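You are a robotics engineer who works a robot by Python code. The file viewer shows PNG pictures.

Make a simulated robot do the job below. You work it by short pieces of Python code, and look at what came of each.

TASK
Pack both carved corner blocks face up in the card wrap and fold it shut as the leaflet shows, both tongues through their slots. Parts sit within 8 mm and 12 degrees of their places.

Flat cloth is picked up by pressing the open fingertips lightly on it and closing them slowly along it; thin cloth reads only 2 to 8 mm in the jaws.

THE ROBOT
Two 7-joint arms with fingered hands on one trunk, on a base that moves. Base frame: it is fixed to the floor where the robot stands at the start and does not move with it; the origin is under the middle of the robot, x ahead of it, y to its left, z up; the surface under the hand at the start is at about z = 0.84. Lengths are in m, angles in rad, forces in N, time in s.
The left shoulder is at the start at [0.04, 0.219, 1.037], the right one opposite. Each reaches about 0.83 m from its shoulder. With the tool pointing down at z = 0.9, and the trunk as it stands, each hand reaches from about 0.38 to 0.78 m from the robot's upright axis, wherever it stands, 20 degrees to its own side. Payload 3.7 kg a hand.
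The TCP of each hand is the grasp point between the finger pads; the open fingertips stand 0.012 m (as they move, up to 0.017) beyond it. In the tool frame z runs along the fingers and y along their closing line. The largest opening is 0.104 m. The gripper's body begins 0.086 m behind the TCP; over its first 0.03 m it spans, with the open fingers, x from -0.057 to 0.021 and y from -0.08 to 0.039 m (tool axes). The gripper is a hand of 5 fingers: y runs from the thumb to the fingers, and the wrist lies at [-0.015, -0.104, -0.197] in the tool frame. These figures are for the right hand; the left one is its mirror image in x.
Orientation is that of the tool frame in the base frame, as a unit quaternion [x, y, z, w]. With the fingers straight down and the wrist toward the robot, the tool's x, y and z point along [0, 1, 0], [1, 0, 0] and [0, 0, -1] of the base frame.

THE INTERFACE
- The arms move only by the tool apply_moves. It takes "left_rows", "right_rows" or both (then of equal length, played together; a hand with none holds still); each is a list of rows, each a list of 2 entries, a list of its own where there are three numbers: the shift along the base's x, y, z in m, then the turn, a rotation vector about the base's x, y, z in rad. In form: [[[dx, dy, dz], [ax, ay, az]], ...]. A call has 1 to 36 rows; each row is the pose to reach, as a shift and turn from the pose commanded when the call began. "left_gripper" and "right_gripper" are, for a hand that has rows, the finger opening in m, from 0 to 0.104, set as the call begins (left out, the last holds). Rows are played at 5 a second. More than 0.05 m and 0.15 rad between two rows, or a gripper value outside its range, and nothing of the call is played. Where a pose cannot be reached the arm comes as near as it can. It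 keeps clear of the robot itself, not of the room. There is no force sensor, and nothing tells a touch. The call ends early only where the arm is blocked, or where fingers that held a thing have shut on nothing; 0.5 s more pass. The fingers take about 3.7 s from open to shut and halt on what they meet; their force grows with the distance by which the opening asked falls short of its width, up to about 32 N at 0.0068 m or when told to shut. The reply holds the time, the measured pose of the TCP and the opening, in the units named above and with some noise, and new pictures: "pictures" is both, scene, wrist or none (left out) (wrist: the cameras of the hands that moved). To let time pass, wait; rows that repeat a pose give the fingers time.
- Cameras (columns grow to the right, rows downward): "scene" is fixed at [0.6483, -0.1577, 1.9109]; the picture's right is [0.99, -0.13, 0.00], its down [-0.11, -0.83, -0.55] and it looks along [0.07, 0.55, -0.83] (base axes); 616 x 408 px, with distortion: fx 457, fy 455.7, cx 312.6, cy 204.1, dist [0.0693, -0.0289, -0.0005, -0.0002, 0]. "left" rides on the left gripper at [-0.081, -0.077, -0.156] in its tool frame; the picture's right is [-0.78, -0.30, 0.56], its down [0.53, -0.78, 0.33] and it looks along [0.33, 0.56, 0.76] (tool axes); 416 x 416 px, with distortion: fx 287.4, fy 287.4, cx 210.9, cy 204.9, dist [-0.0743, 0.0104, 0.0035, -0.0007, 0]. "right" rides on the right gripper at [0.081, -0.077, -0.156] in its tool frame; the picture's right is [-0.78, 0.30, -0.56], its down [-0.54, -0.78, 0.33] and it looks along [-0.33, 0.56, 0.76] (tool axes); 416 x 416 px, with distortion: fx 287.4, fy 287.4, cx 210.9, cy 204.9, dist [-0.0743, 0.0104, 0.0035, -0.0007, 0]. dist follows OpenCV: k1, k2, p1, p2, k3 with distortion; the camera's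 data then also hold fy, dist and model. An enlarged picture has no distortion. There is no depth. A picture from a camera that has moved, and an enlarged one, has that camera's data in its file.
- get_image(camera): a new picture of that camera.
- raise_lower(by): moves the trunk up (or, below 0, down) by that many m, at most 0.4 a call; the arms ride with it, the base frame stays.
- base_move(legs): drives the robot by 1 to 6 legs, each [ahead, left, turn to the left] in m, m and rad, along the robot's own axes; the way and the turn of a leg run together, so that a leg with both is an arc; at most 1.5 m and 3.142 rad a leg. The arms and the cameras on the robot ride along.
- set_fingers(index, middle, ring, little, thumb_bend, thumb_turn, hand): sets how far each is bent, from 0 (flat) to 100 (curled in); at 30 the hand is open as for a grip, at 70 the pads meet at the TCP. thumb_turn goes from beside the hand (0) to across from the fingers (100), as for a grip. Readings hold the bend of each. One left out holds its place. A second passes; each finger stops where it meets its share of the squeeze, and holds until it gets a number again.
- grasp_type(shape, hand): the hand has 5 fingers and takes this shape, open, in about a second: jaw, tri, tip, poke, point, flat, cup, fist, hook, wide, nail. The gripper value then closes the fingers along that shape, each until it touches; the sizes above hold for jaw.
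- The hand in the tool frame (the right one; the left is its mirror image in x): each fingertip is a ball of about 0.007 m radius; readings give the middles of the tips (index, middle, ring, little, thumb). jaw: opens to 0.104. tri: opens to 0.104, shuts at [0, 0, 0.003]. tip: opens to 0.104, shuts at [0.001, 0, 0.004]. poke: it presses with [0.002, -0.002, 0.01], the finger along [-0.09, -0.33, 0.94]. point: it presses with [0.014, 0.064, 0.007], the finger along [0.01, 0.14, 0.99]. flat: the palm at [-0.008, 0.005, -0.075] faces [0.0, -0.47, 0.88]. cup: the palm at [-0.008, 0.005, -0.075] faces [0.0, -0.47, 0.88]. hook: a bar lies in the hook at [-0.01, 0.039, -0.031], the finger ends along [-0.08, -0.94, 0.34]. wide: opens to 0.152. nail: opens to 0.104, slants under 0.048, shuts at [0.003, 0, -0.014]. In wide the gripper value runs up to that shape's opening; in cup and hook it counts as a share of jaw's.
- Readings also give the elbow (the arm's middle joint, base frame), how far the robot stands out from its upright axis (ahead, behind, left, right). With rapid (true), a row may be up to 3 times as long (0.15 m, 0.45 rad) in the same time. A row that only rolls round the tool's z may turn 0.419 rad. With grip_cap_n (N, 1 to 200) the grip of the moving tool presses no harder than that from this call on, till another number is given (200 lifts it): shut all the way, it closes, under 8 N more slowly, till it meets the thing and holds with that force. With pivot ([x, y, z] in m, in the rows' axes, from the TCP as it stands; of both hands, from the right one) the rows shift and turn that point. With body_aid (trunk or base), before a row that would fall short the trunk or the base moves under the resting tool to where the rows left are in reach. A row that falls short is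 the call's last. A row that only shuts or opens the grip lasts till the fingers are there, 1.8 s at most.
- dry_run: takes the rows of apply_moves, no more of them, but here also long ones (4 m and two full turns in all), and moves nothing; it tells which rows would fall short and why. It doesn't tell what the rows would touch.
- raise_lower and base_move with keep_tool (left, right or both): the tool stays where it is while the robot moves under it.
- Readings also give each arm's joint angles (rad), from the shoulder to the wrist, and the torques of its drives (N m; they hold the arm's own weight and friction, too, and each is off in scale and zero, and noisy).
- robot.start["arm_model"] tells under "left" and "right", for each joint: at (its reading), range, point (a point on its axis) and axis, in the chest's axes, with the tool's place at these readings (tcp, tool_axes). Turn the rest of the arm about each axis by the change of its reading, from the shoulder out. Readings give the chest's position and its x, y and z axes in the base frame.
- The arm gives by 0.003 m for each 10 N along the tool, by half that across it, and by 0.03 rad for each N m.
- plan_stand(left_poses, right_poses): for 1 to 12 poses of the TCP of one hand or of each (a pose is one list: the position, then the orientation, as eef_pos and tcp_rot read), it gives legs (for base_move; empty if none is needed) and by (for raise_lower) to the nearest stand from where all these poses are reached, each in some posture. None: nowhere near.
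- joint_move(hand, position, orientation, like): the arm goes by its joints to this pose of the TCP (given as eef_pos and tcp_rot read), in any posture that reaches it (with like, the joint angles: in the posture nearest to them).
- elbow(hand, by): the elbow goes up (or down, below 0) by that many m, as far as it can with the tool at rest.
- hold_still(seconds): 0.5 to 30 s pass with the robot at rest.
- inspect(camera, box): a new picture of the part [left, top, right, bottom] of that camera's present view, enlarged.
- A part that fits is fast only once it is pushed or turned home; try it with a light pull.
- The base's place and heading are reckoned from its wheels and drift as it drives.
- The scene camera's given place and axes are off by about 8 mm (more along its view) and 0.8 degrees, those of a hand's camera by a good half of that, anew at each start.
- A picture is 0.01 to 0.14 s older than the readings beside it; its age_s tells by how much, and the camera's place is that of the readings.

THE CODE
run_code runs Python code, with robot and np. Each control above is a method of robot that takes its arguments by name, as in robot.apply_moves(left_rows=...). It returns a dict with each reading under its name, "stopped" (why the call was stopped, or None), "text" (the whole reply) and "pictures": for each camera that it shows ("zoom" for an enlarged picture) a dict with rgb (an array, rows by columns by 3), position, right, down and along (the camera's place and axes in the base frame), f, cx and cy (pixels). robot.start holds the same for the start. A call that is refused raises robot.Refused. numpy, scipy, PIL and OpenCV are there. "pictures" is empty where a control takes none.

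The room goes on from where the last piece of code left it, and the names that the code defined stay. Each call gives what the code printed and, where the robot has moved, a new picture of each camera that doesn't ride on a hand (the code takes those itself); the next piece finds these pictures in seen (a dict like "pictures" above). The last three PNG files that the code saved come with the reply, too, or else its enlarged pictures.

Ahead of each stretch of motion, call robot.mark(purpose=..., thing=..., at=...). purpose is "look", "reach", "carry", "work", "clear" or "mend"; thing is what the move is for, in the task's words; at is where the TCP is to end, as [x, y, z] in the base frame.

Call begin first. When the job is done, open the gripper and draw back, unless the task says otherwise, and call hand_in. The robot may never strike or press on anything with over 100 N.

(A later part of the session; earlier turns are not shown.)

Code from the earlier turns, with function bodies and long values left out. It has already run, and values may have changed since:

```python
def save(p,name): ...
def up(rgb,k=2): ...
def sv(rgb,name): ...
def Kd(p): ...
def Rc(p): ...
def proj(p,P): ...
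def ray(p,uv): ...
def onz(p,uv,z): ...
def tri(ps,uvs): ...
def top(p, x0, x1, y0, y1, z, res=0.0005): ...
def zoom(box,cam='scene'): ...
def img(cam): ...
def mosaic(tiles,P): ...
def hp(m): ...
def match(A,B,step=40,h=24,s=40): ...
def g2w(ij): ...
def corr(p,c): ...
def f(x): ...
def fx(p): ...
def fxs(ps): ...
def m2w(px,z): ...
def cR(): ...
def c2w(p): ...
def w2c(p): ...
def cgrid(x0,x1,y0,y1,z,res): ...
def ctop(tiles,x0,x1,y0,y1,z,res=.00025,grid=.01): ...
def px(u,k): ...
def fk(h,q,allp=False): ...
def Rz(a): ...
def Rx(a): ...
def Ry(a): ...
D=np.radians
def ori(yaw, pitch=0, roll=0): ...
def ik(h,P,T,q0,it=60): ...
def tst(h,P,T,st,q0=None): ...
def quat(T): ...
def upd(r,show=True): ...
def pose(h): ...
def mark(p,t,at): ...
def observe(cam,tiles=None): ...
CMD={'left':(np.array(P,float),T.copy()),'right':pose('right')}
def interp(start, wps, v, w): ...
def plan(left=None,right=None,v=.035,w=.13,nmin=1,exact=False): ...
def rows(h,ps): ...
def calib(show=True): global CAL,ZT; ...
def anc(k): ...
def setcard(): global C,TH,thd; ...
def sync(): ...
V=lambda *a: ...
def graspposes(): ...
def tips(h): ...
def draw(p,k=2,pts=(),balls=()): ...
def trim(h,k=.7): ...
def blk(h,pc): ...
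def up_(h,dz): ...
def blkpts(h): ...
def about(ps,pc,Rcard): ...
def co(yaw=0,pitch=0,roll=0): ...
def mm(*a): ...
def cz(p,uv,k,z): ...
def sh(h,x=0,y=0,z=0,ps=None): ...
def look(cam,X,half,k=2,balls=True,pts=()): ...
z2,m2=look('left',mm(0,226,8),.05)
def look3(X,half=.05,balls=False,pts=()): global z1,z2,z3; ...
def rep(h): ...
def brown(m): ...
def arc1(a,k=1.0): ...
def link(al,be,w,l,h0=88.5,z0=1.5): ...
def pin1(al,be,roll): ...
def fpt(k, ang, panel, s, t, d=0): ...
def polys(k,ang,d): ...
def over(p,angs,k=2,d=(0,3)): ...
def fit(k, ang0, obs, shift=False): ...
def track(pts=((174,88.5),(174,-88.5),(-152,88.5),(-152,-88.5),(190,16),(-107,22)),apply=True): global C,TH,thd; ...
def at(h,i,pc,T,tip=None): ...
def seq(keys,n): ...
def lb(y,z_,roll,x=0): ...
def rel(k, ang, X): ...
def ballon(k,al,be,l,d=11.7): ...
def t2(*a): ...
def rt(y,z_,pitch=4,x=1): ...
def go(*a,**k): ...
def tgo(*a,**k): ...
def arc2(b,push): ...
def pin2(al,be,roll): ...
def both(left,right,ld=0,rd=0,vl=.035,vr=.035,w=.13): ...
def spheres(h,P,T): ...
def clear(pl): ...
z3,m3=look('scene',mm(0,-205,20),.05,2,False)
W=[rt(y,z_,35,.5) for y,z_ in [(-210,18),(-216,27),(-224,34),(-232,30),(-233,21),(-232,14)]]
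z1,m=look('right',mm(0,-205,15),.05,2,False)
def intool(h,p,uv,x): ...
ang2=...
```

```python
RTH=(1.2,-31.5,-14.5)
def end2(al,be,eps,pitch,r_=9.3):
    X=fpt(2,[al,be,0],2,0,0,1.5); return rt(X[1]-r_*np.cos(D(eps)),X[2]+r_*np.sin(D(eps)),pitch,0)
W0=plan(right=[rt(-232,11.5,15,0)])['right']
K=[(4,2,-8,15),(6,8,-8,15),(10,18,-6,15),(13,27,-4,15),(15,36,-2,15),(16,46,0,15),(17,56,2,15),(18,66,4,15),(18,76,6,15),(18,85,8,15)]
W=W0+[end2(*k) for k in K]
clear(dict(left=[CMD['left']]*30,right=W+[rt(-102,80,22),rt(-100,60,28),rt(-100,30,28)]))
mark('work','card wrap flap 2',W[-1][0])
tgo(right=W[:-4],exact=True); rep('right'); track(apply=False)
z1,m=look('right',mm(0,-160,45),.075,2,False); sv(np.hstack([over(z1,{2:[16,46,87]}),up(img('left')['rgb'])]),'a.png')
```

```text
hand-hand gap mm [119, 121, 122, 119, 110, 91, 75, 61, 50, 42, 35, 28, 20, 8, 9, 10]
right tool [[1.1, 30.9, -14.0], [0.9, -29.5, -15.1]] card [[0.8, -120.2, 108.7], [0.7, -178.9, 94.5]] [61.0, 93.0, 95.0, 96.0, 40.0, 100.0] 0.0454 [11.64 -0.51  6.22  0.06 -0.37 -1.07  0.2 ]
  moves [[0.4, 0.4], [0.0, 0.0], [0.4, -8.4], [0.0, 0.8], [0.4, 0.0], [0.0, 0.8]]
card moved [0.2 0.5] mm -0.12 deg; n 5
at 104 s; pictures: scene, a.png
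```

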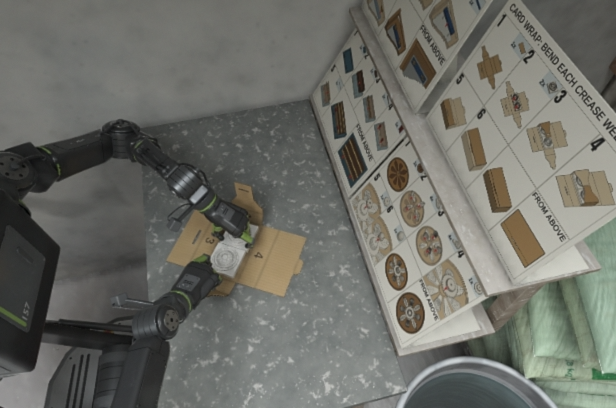

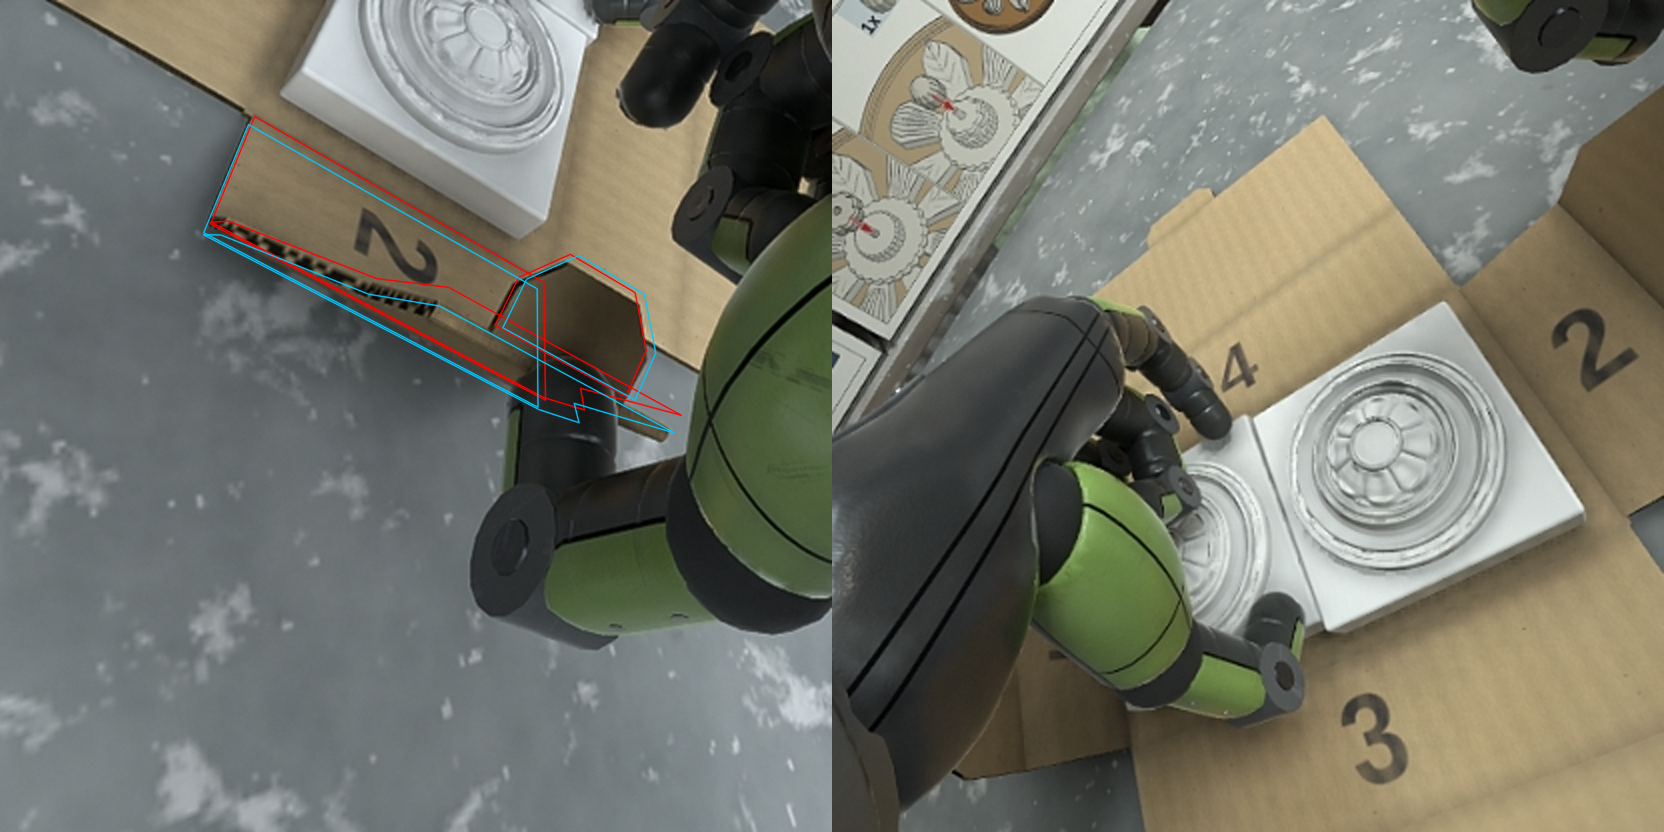

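```python
W=[end2(*k) for k in [(17,56,2,15),(17,66,4,15),(16,76,6,15),(15,86,8,14),(14,95,10,13)]]+[rt(-104,88,14,0),rt(-104,76,15,0),rt(-103,64,16,0),rt(-102,52,17,0),rt(-101,42,18,0)]
clear(dict(left=[CMD['left']]*30,right=W+[rt(-100,30,18)]))
tgo(right=W,exact=True); rep('right'); track(apply=False)
look3(mm(0,-90,35),.075)
```

```text
hand-hand gap mm [42, 36, 29, 22, 9, 3, 2, 2, 4, 3, 4]
right tool [[1.1, 30.9, -14.0], [1.1, -31.4, -14.9]] card [[0.4, -42.0, 60.7], [0.4, -101.7, 42.8]] [61.0, 93.0, 95.0, 96.0, 40.0, 100.0] 0.0455 [13.53 -0.63  6.02  0.85 -0.12 -0.89  0.12]
  moves [[0.4, 0.4], [0.0, 0.0], [0.4, -8.4], [-13.2, 13.2], [0.4, 0.0], [0.0, 0.8]]
card moved [0.2 0.5] mm -0.13 deg; n 4
at 107 s; pictures: scene, a.png, b.png
```

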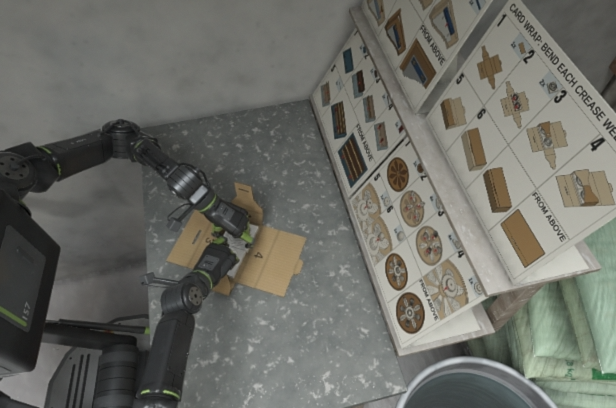

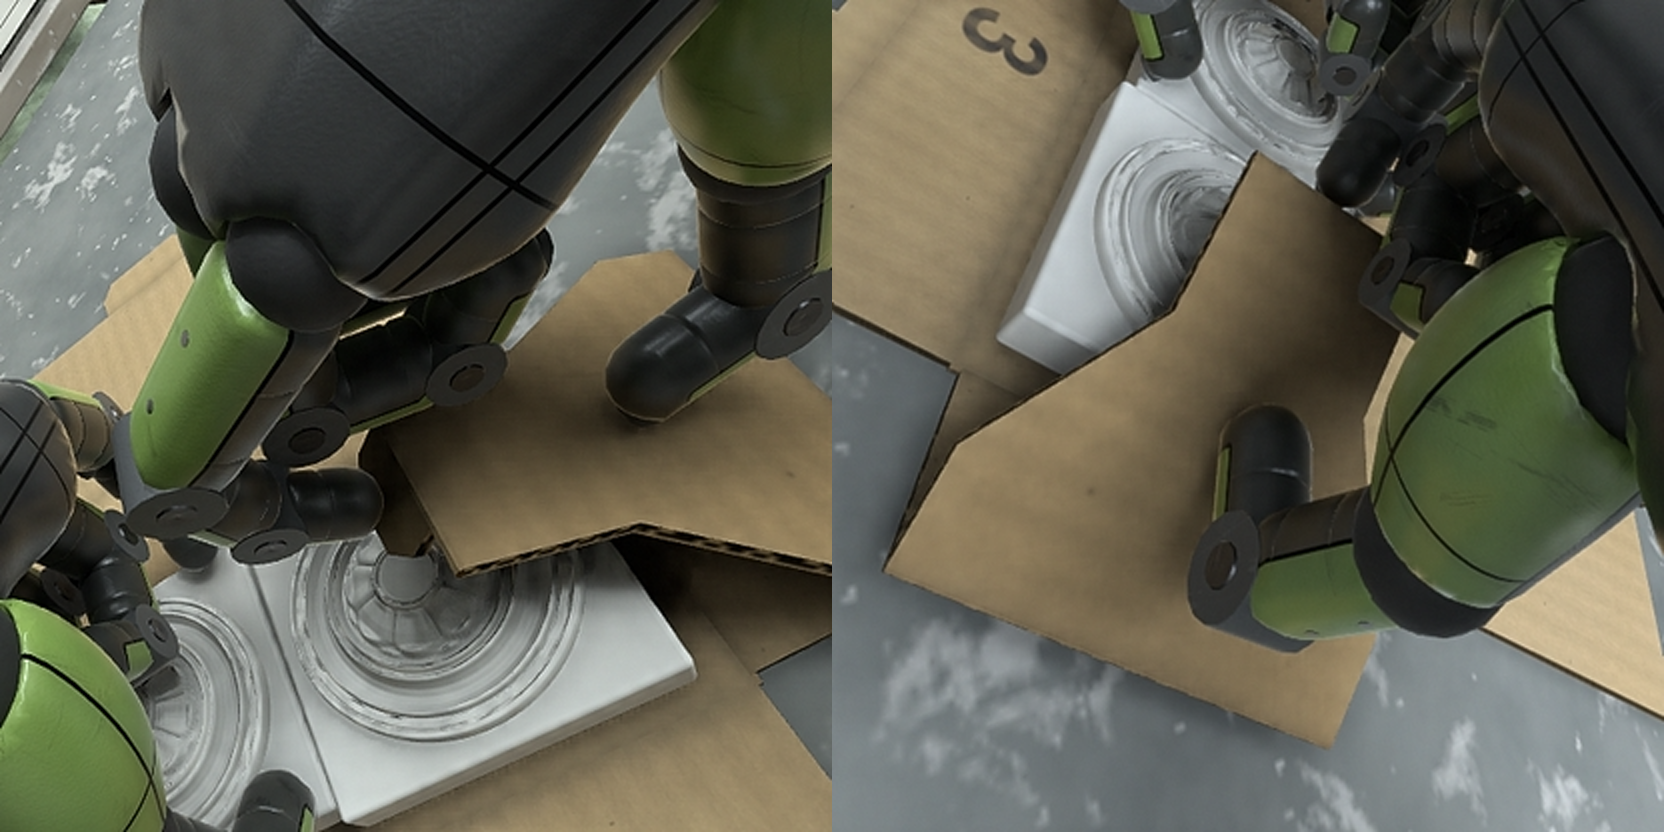

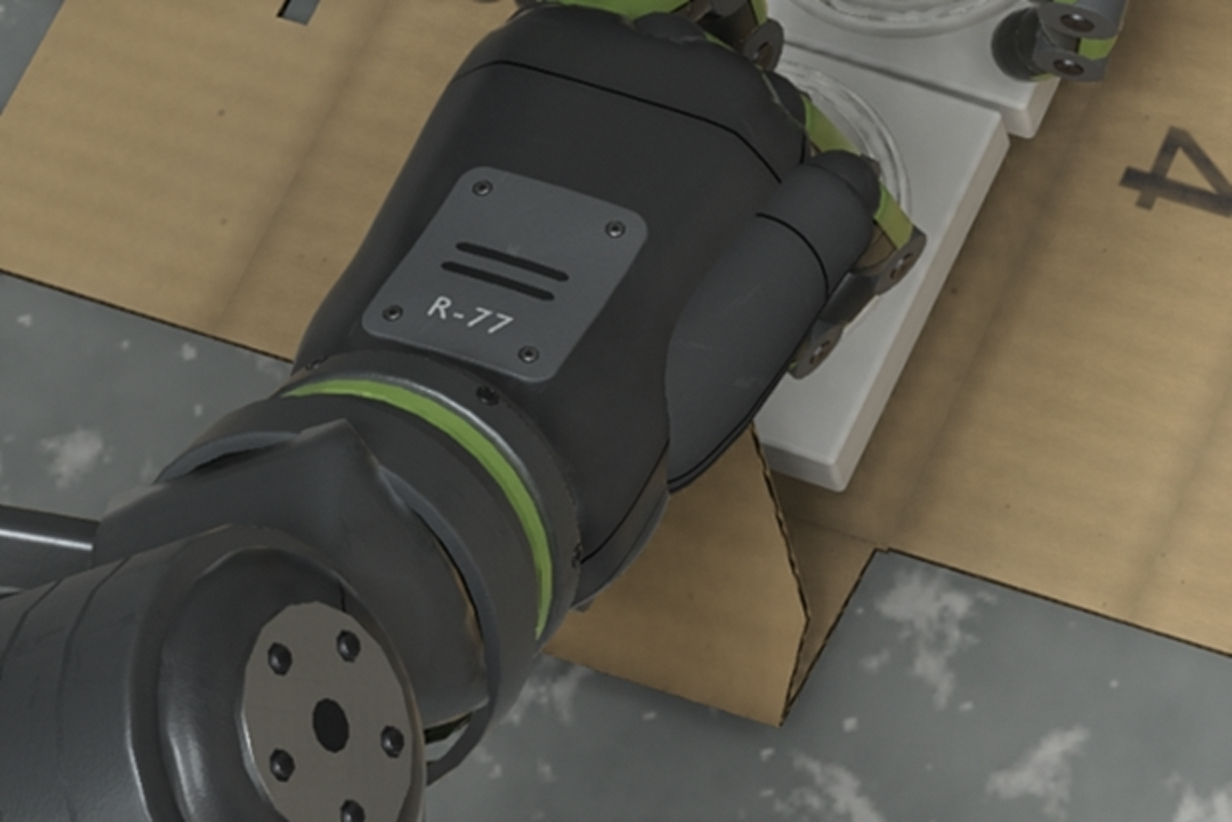

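```python
mark('work','card wrap flap 2',rt(-101.5,30,17,0)[0])
tgo(right=[rt(-101.5,30,17,0)],v=.006); rep('right')
LP=(-1,0,-13.3)
def lp(al,be,roll,l=65): return at('left',0,fpt(1,[al,be],1,l,0,1.5),co(0,0,roll),LP)
def lq(y,z_,roll): return at('left',0,(0,y,z_),co(0,0,roll),LP)
W=[lq(14,55,-3),lq(30,150,-6),lq(60,178,-12),lq(108,175,-25),lq(106,125,-25)+(.02,),lp(67,23,-25)+(.012,)]
pl=plan(left=W); clear(dict(left=pl['left'],right=[CMD['right']]*40))
mark('reach','card wrap flap 1',W[-1][0])
tgo(left=W); rep('left'); track(pts=((174,88.5),(174,-88.5),(190,16),(-107,22),(-152,88.5)))
look3(mm(0,100,95),.075,True)
```

```text
right tool [[1.1, 30.9, -14.0], [1.1, -31.4, -14.9]] card [[-0.2, -41.3, 48.6], [-0.2, -101.1, 31.2]] [61.0, 93.0, 95.0, 96.0, 39.0, 100.0] 0.0462 [12.93  0.19  6.13  0.93 -0.36 -0.67  0.16]
hand-hand gap mm [26, 32, 55, 86, 115, 133, 136, 125, 117, 112, 108]
left tool [[-0.6, 35.4, -5.8], [0.7, -37.6, -7.2]] card [[37.4, 101.7, 93.2], [-35.6, 103.9, 93.9]] [52.0, 93.0, 95.0, 96.0, 38.0, 100.0] 0.0581 [11.21  5.95  5.9   2.8   0.34  0.75  0.12]
  moves [[0.4, 0.4], [0.0, 0.0], [0.4, 0.0], [0.0, 0.8], [0.4, 1.2]]
card moved [0.2 0.6] mm -0.16 deg; n 5
at 110 s; pictures: scene, a.png, b.png
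```

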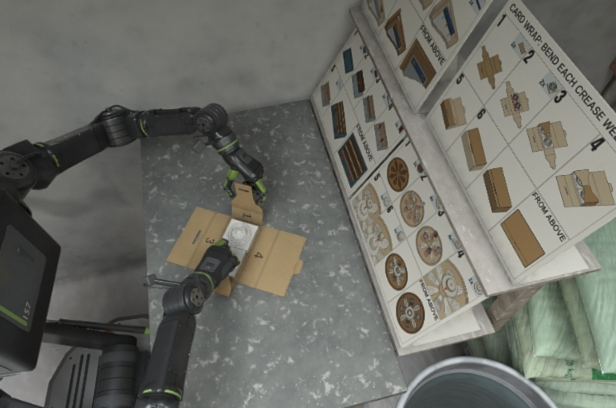

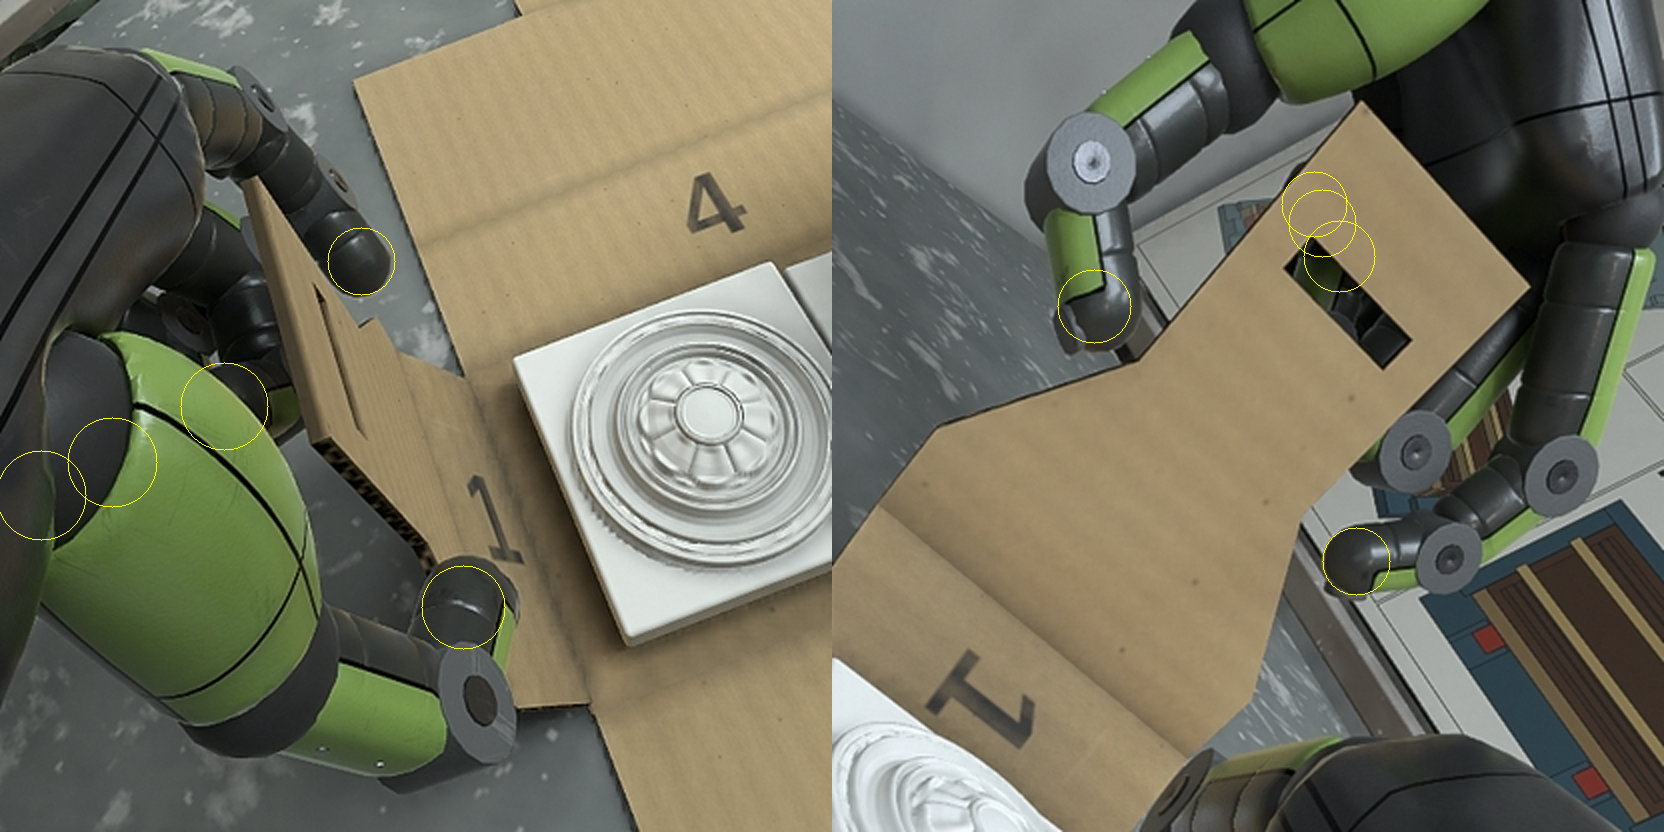

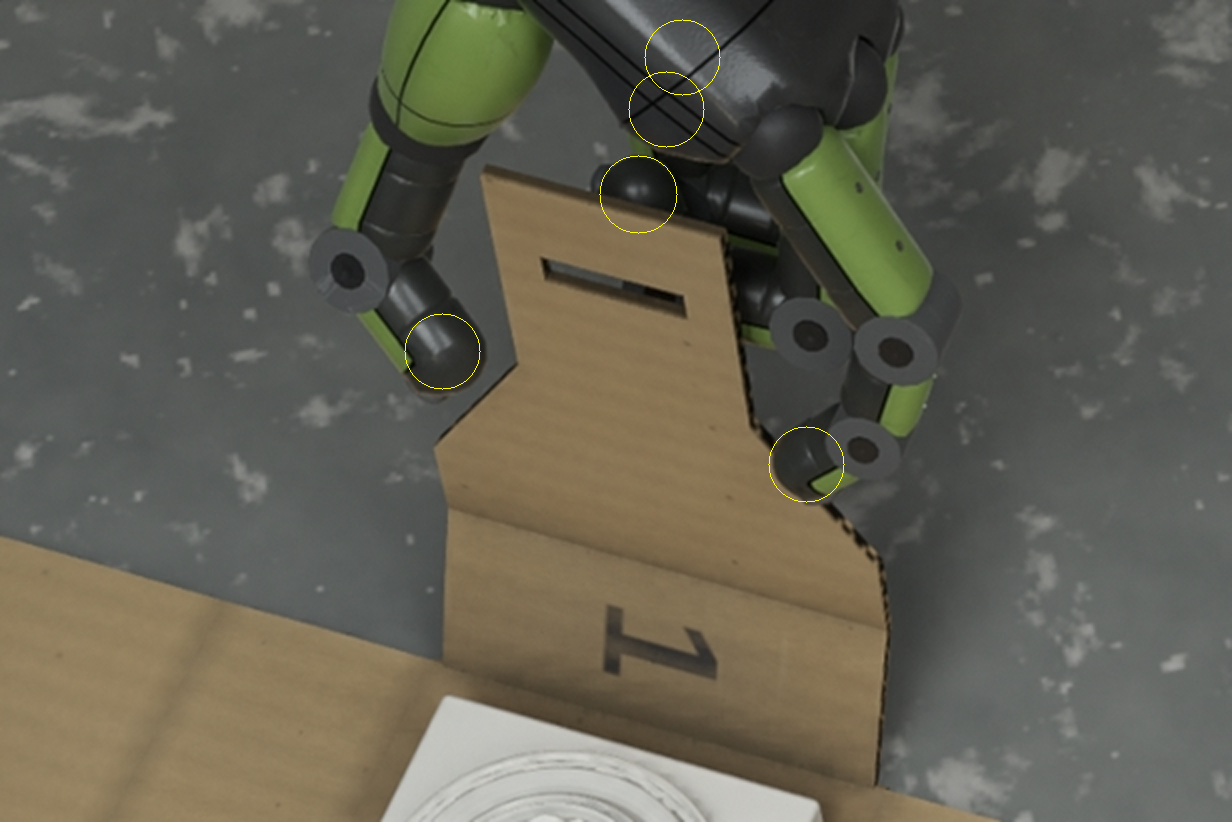

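```python
print('neck-',t2((z3,(517,365)),(z1,(1138-832,362))))
print('neck+',t2((z3,(749,428)),(z1,(1301-832,519))))
print('end-',t2((z3,(481,174)),(z1,(1362-832,101)),(z2,(329,437))))
print('end+',t2((z3,(723,238)),(z1,(1531-832,286))))
print('h2',t2((z3,(447,508)),(z1,(876-832,502))))
print('thumb',t2((z3,(440,355)),(z1,(1097-832,308)),(z2,(468,604))),'index',t2((z3,(808,463)),(z1,(1356-832,560)),(z2,(360,254))))
```

```text
neck- (array([-22.5, 105.9,  91.5]), array([0.1, 0.1]))
neck+ (array([ 23.7, 106.2,  91.1]), array([0.4, 0.4]))
end- (array([-22.5, 109.2, 146.6]), array([0.3, 0.3, 0.5]))
end+ (array([ 23.9, 109.7, 146.9]), array([0.1, 0.1]))
h2 (array([-44.8, 103.2,  37. ]), array([0.1, 0.1]))
thumb (array([-35.8, 102.1,  94.2]), array([0.1, 0.2, 0.1])) index (array([ 37.5, 101. ,  93.8]), array([0.1, 0.8, 0.8]))
at 110 s; pictures: none, as the robot has not moved
```

```python
p=sh('left',0,4.3,0)
tgo(left=[p]*5,exact=True,lg=0.03,grip_cap_n=9); rep('left')
look3(mm(0,105,100),.05,True)
```

```text
left tool [[-1.9, 19.8, -14.8], [-1.8, -23.9, -15.5]] card [[20.5, 108.1, 101.6], [-23.2, 108.5, 102.3]] [71.0, 98.0, 100.0, 100.0, 49.0, 100.0] 0.0324 [11.23  5.66  6.53  2.28  0.38  0.81  0.16]
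at 112 s; pictures: scene, a.png, b.png
```

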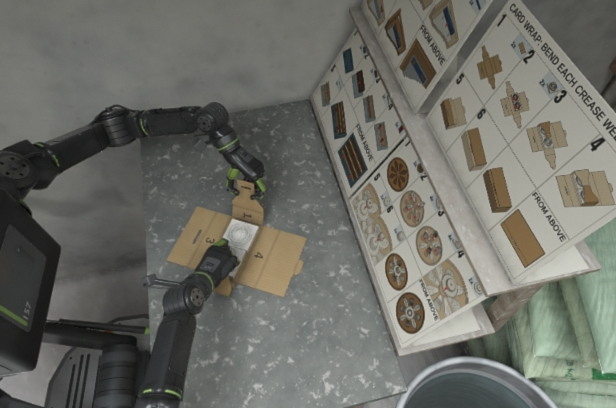

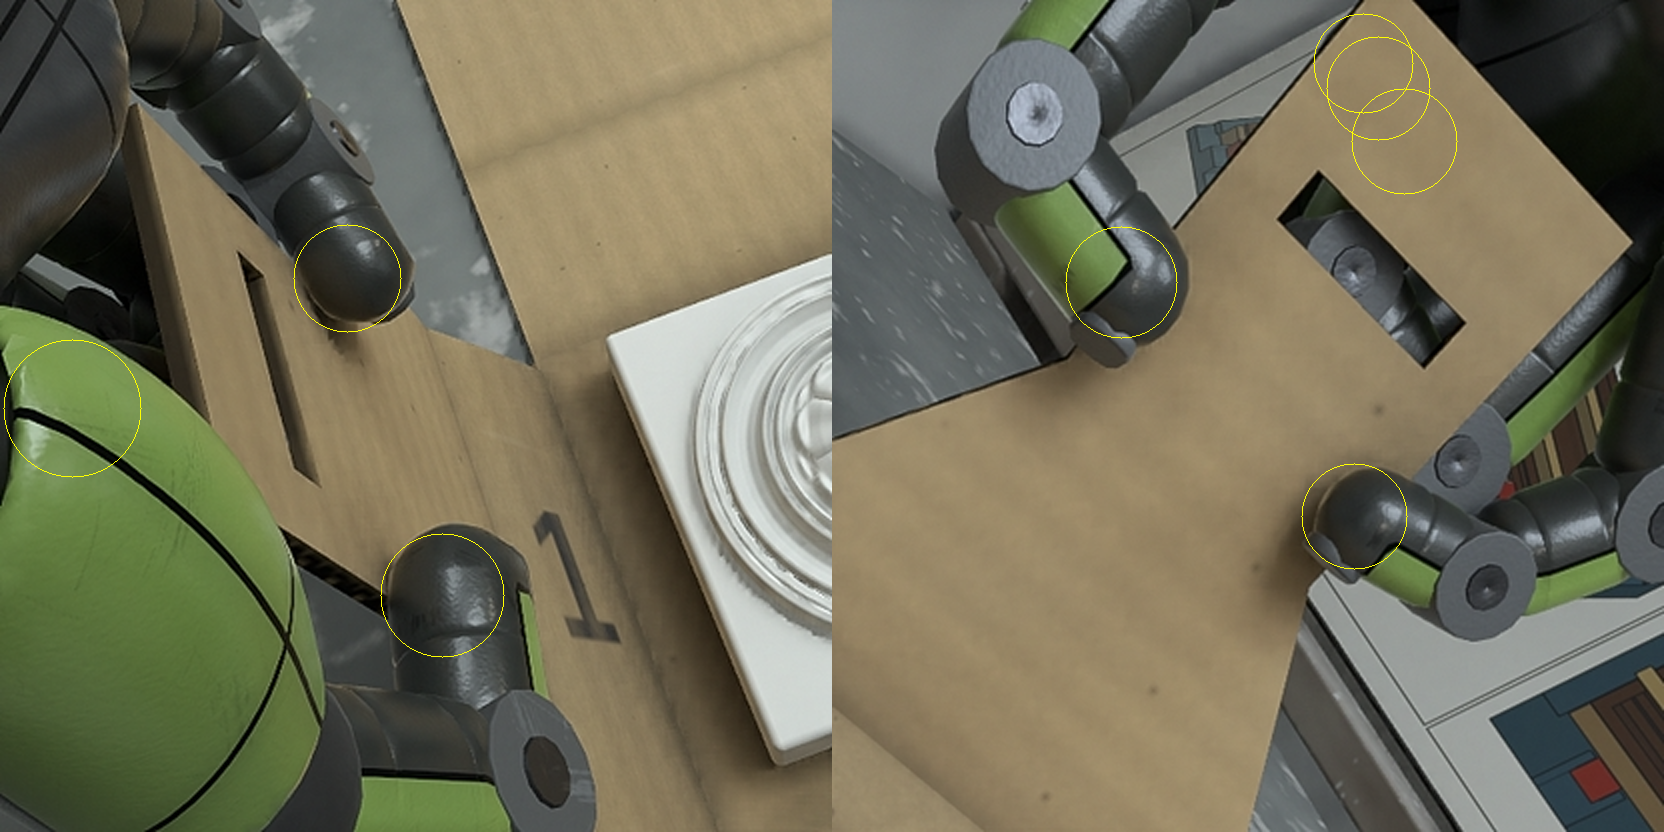

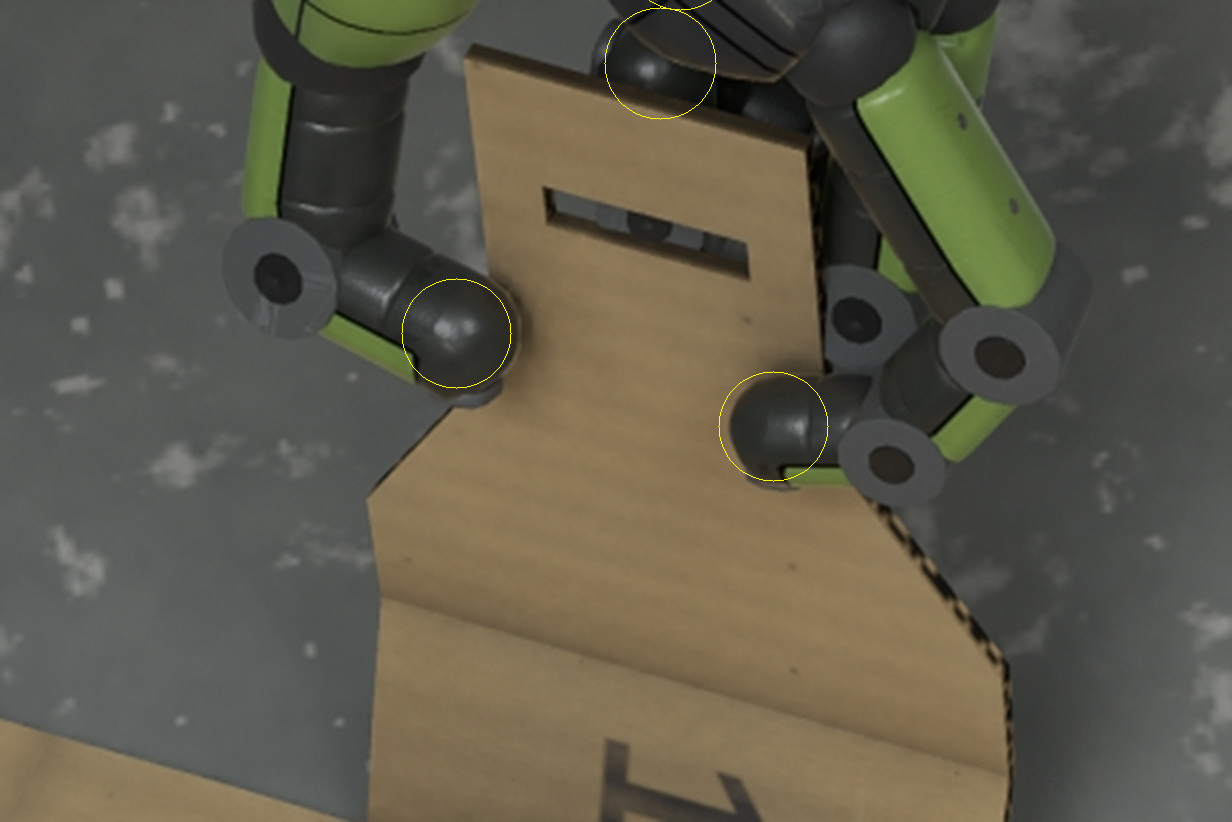

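```python
mark('mend','card wrap flap 1',lq(100,102,-8)[0])
tgo(left=[CMD['left']]*2+[lq(107,102,-21),lq(104,102,-14),lq(100,102,-8)],exact=True,lg=.053); rep('left')
look3(mm(0,100,100),.06,True)
```

```text
left tool [[-0.3, 34.0, -10.8], [0.5, -35.5, -11.3]] card [[34.8, 101.3, 97.7], [-34.7, 102.3, 98.2]] [56.0, 93.0, 95.0, 96.0, 38.0, 100.0] 0.0532 [10.1   5.41  5.8   2.3   0.04  0.81  0.09]
at 114 s; pictures: scene, a.png, b.png
```

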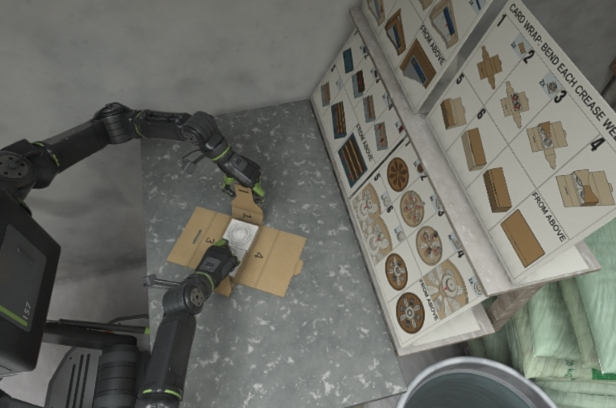

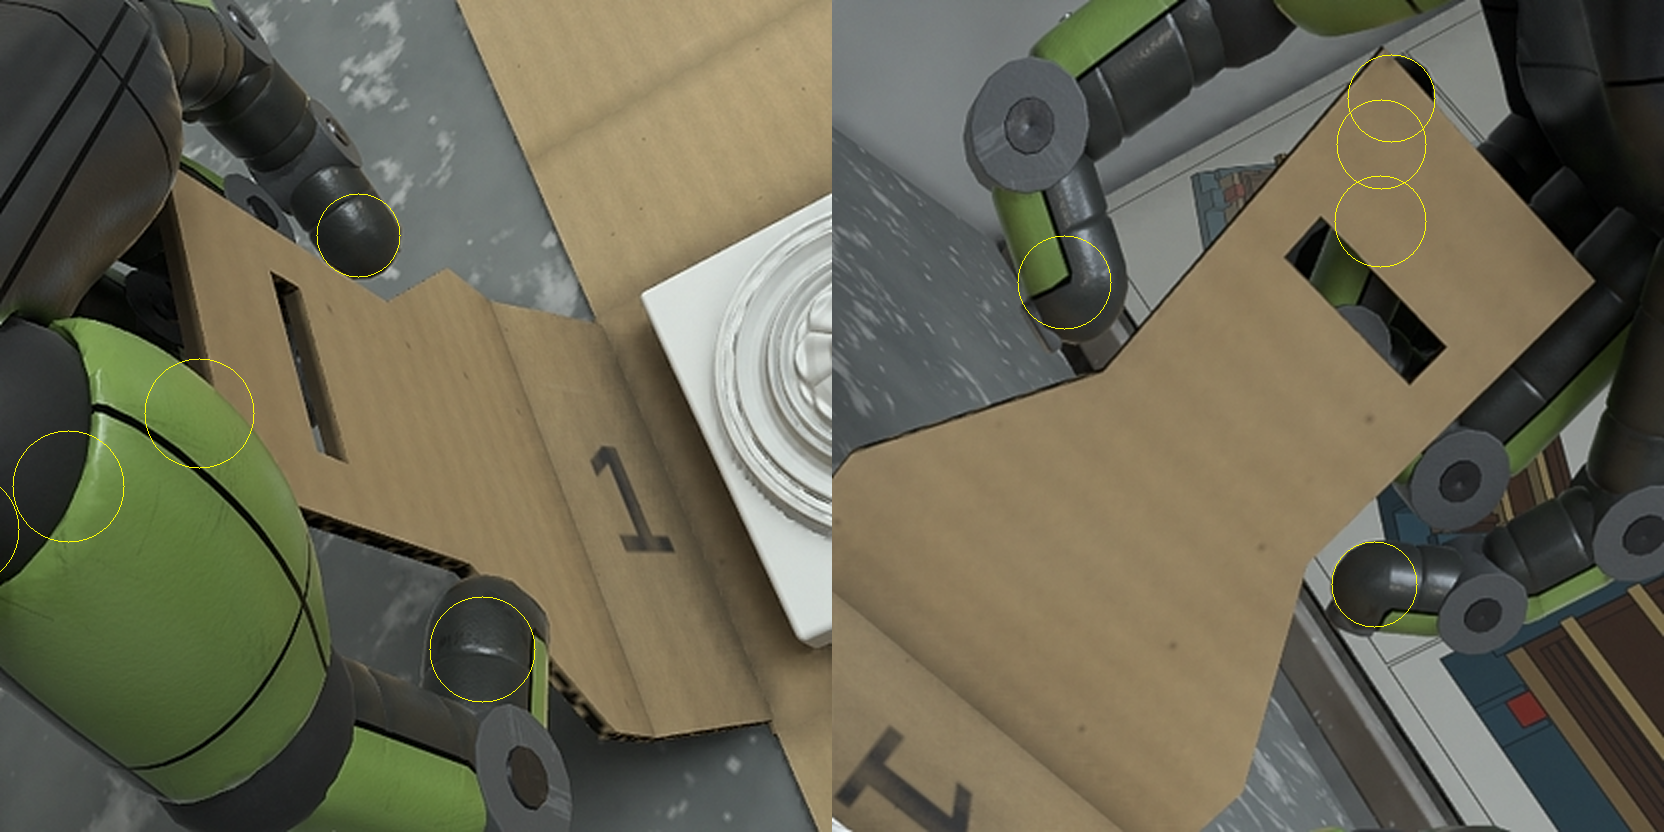

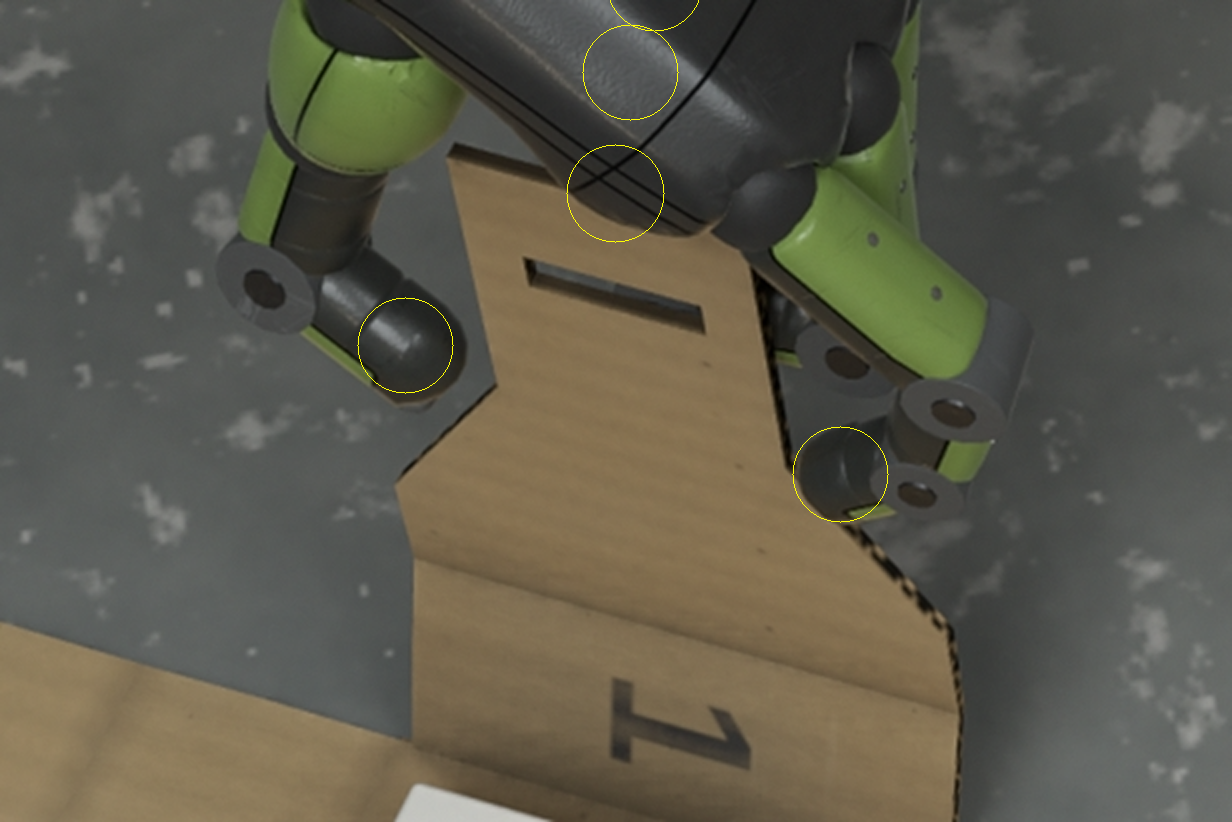

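```python
print('neck-',t2((z3,(497,386)),(z1,(1103-832,372))))
print('neck+',t2((z3,(785,466)),(z1,(1309-832,564)),(z2,(388,302))))
print('end-',t2((z3,(446,156)),(z1,(1383-832,47))))
print('h2',t2((z3,(414,557)),(z2,(654,735))))
print('thumb',t2((z3,(411,349)),(z1,(1074-832,290)),(z2,(487,638))),'index',t2((z3,(839,474)),(z1,(1375-832,584)),(z2,(359,234))))
print('PIPm',t2((z3,(846,362)),(z1,(1458-832,481))))
```

```text
neck- (array([-21.2, 103.1,  92.6]), array([0., 0.]))
neck+ (array([ 24.6, 102.4,  92.6]), array([0.6, 0.4, 0.8]))
end- (array([-21.3, 105.1, 147.7]), array([0., 0.]))
h2 (array([-43.2, 101.3,  38.2]), array([0.3, 0.3]))
thumb (array([-33.3, 101.3,  98.5]), array([0.4, 0.4, 0.5])) index (array([ 34.7, 101. ,  97.9]), array([0.1, 0.1, 0.1]))
PIPm (array([ 34.7, 108.9, 116. ]), array([0.1, 0.1]))
at 114 s; pictures: none, as the robot has not moved
```

```python
p=at('left',0,(1,97,103),co(0,0,1),LP)
tgo(left=[p],nmin=2)
tgo(left=[p]*3,exact=True,lg=0.036,grip_cap_n=7); rep('left')
look3(mm(0,98,102),.05,False)
```

```text
left tool [[-2.2, 27.5, -14.2], [-2.0, -28.2, -14.8]] card [[28.9, 97.0, 102.5], [-26.8, 97.2, 103.3]] [64.0, 99.0, 100.0, 100.0, 42.0, 100.0] 0.0409 [10.94  4.78  6.04  1.89 -0.09  0.87  0.14]
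at 117 s; pictures: scene, a.png, b.png
```

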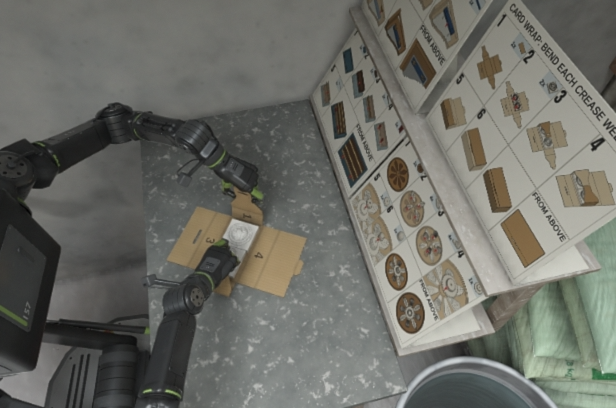

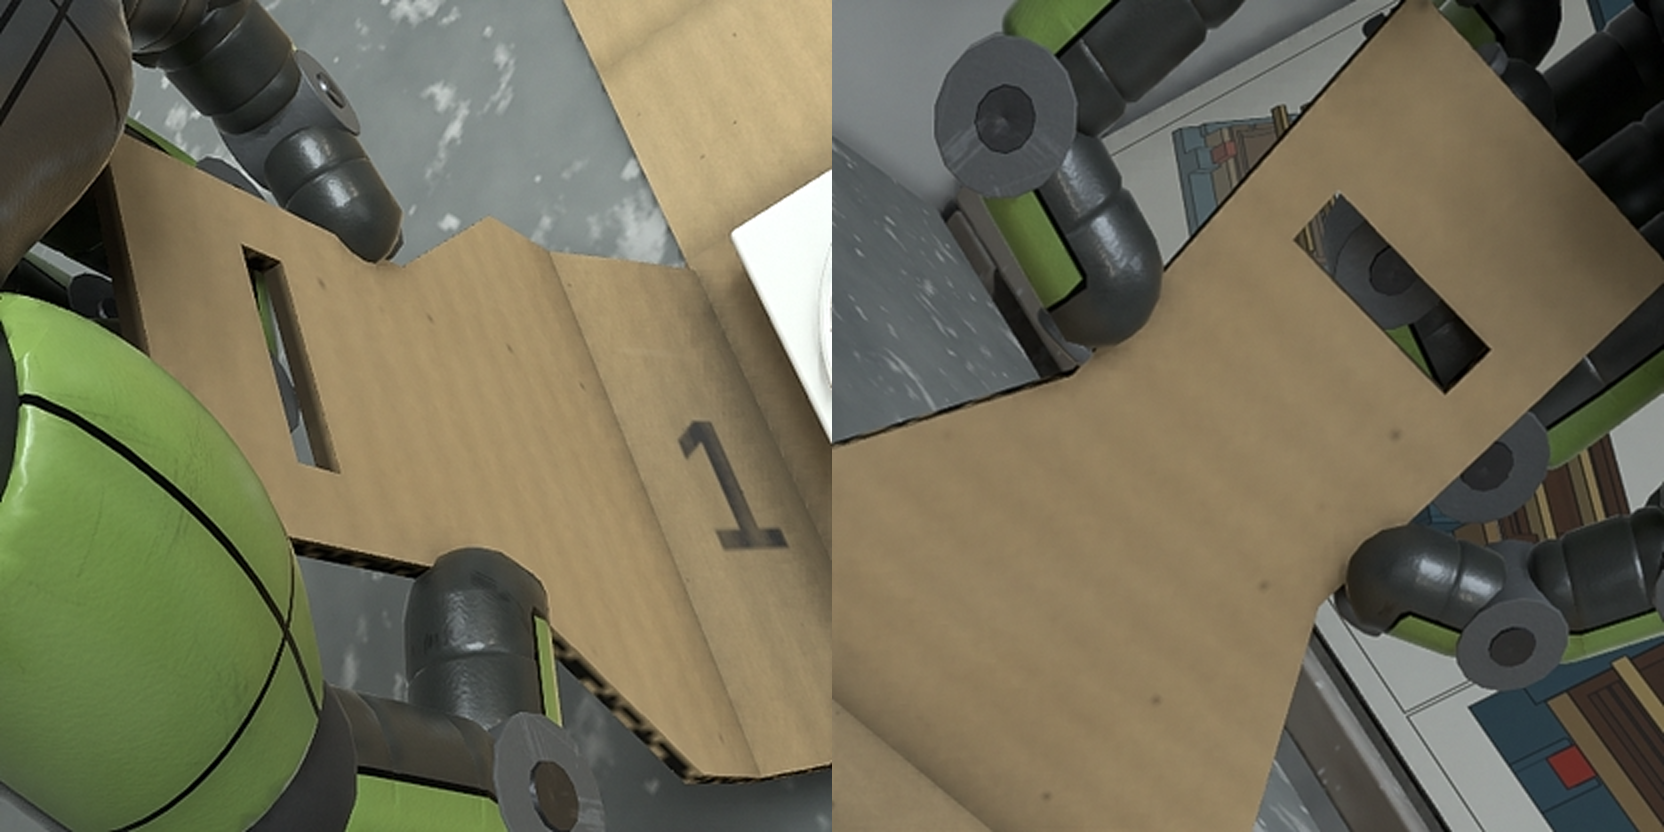

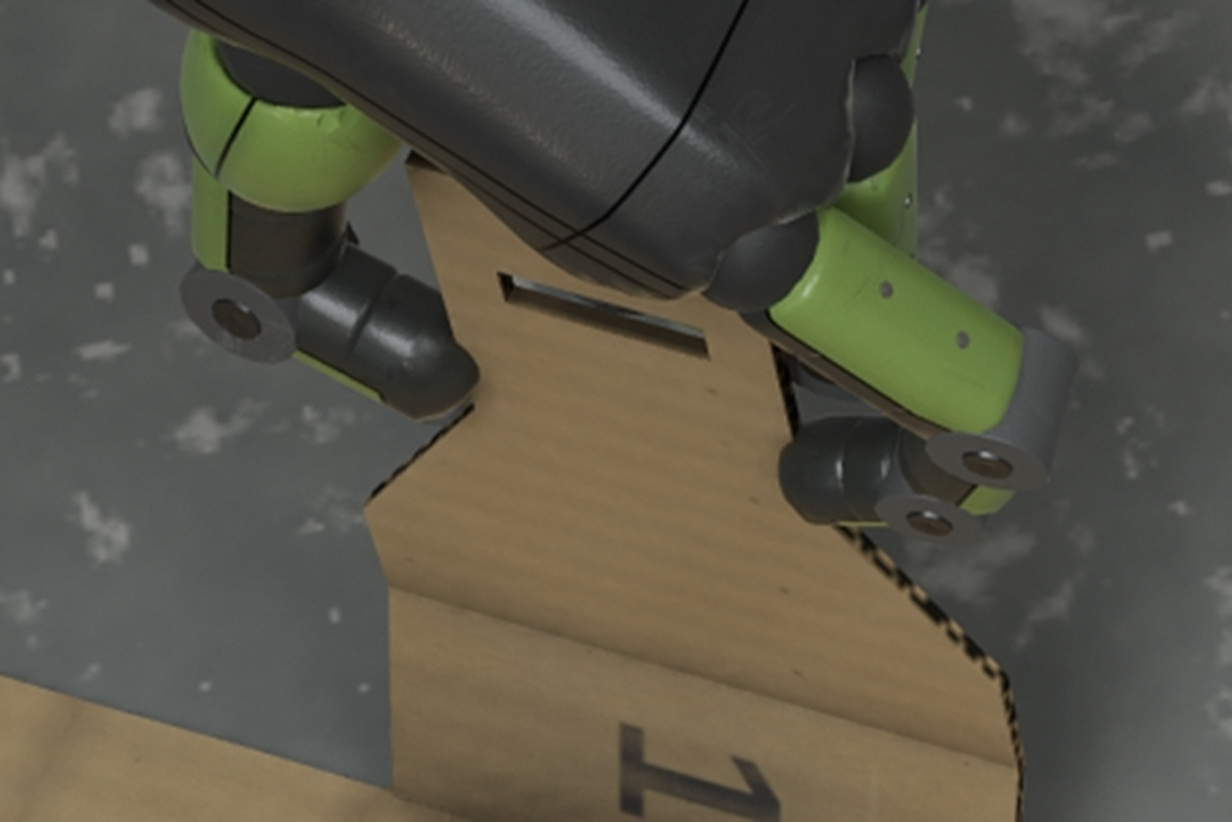

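```python
LP=(-2,0,-14.3)
def lp(al,be,roll,l=64,d=1.5): return at('left',0,fpt(1,[al,be],1,l,0,d)+V(.7,0,0),co(0,0,roll),LP)
W=[lp(*k) for k in seq([(70,25,1),(62,50,1),(52,78,1),(40,106,0)],9)]
W2=[lp(*k) for k in seq([(40,106,0),(25,132,-3),(10,153,-5)],6)]
clear(dict(left=W+W2,right=[CMD['right']]*40))
mark('work','card wrap flap 1',W2[-1][0])
tgo(left=W,exact=True); rep('left'); track(apply=False,pts=((174,88.5),(174,-88.5),(190,16),(-107,22)))
look3(mm(0,60,50),.08,False); sv(np.hstack([over(z2,{1:[40,106]}),over(z1,{1:[40,106]})]),'a.png')
```

```text
hand-hand gap mm [98, 94, 89, 84, 80, 76, 74, 72, 67, 66, 64, 63, 63, 62, 62]
left tool [[-1.8, 26.7, -14.5], [-2.0, -28.2, -14.8]] card [[27.8, 66.1, 60.8], [-27.1, 66.0, 61.2]] [65.0, 100.0, 100.0, 100.0, 42.0, 100.0] 0.041 [ 9.05  5.34  5.7   2.24 -0.2   0.61  0.15]
  moves [[2.0, -1.2], [0.0, -1.6], [1.2, -1.6], [1.2, 1.6]]
card moved [1.  0.5] mm -0.62 deg; n 4
at 119 s; pictures: scene, b.png, a.png
```

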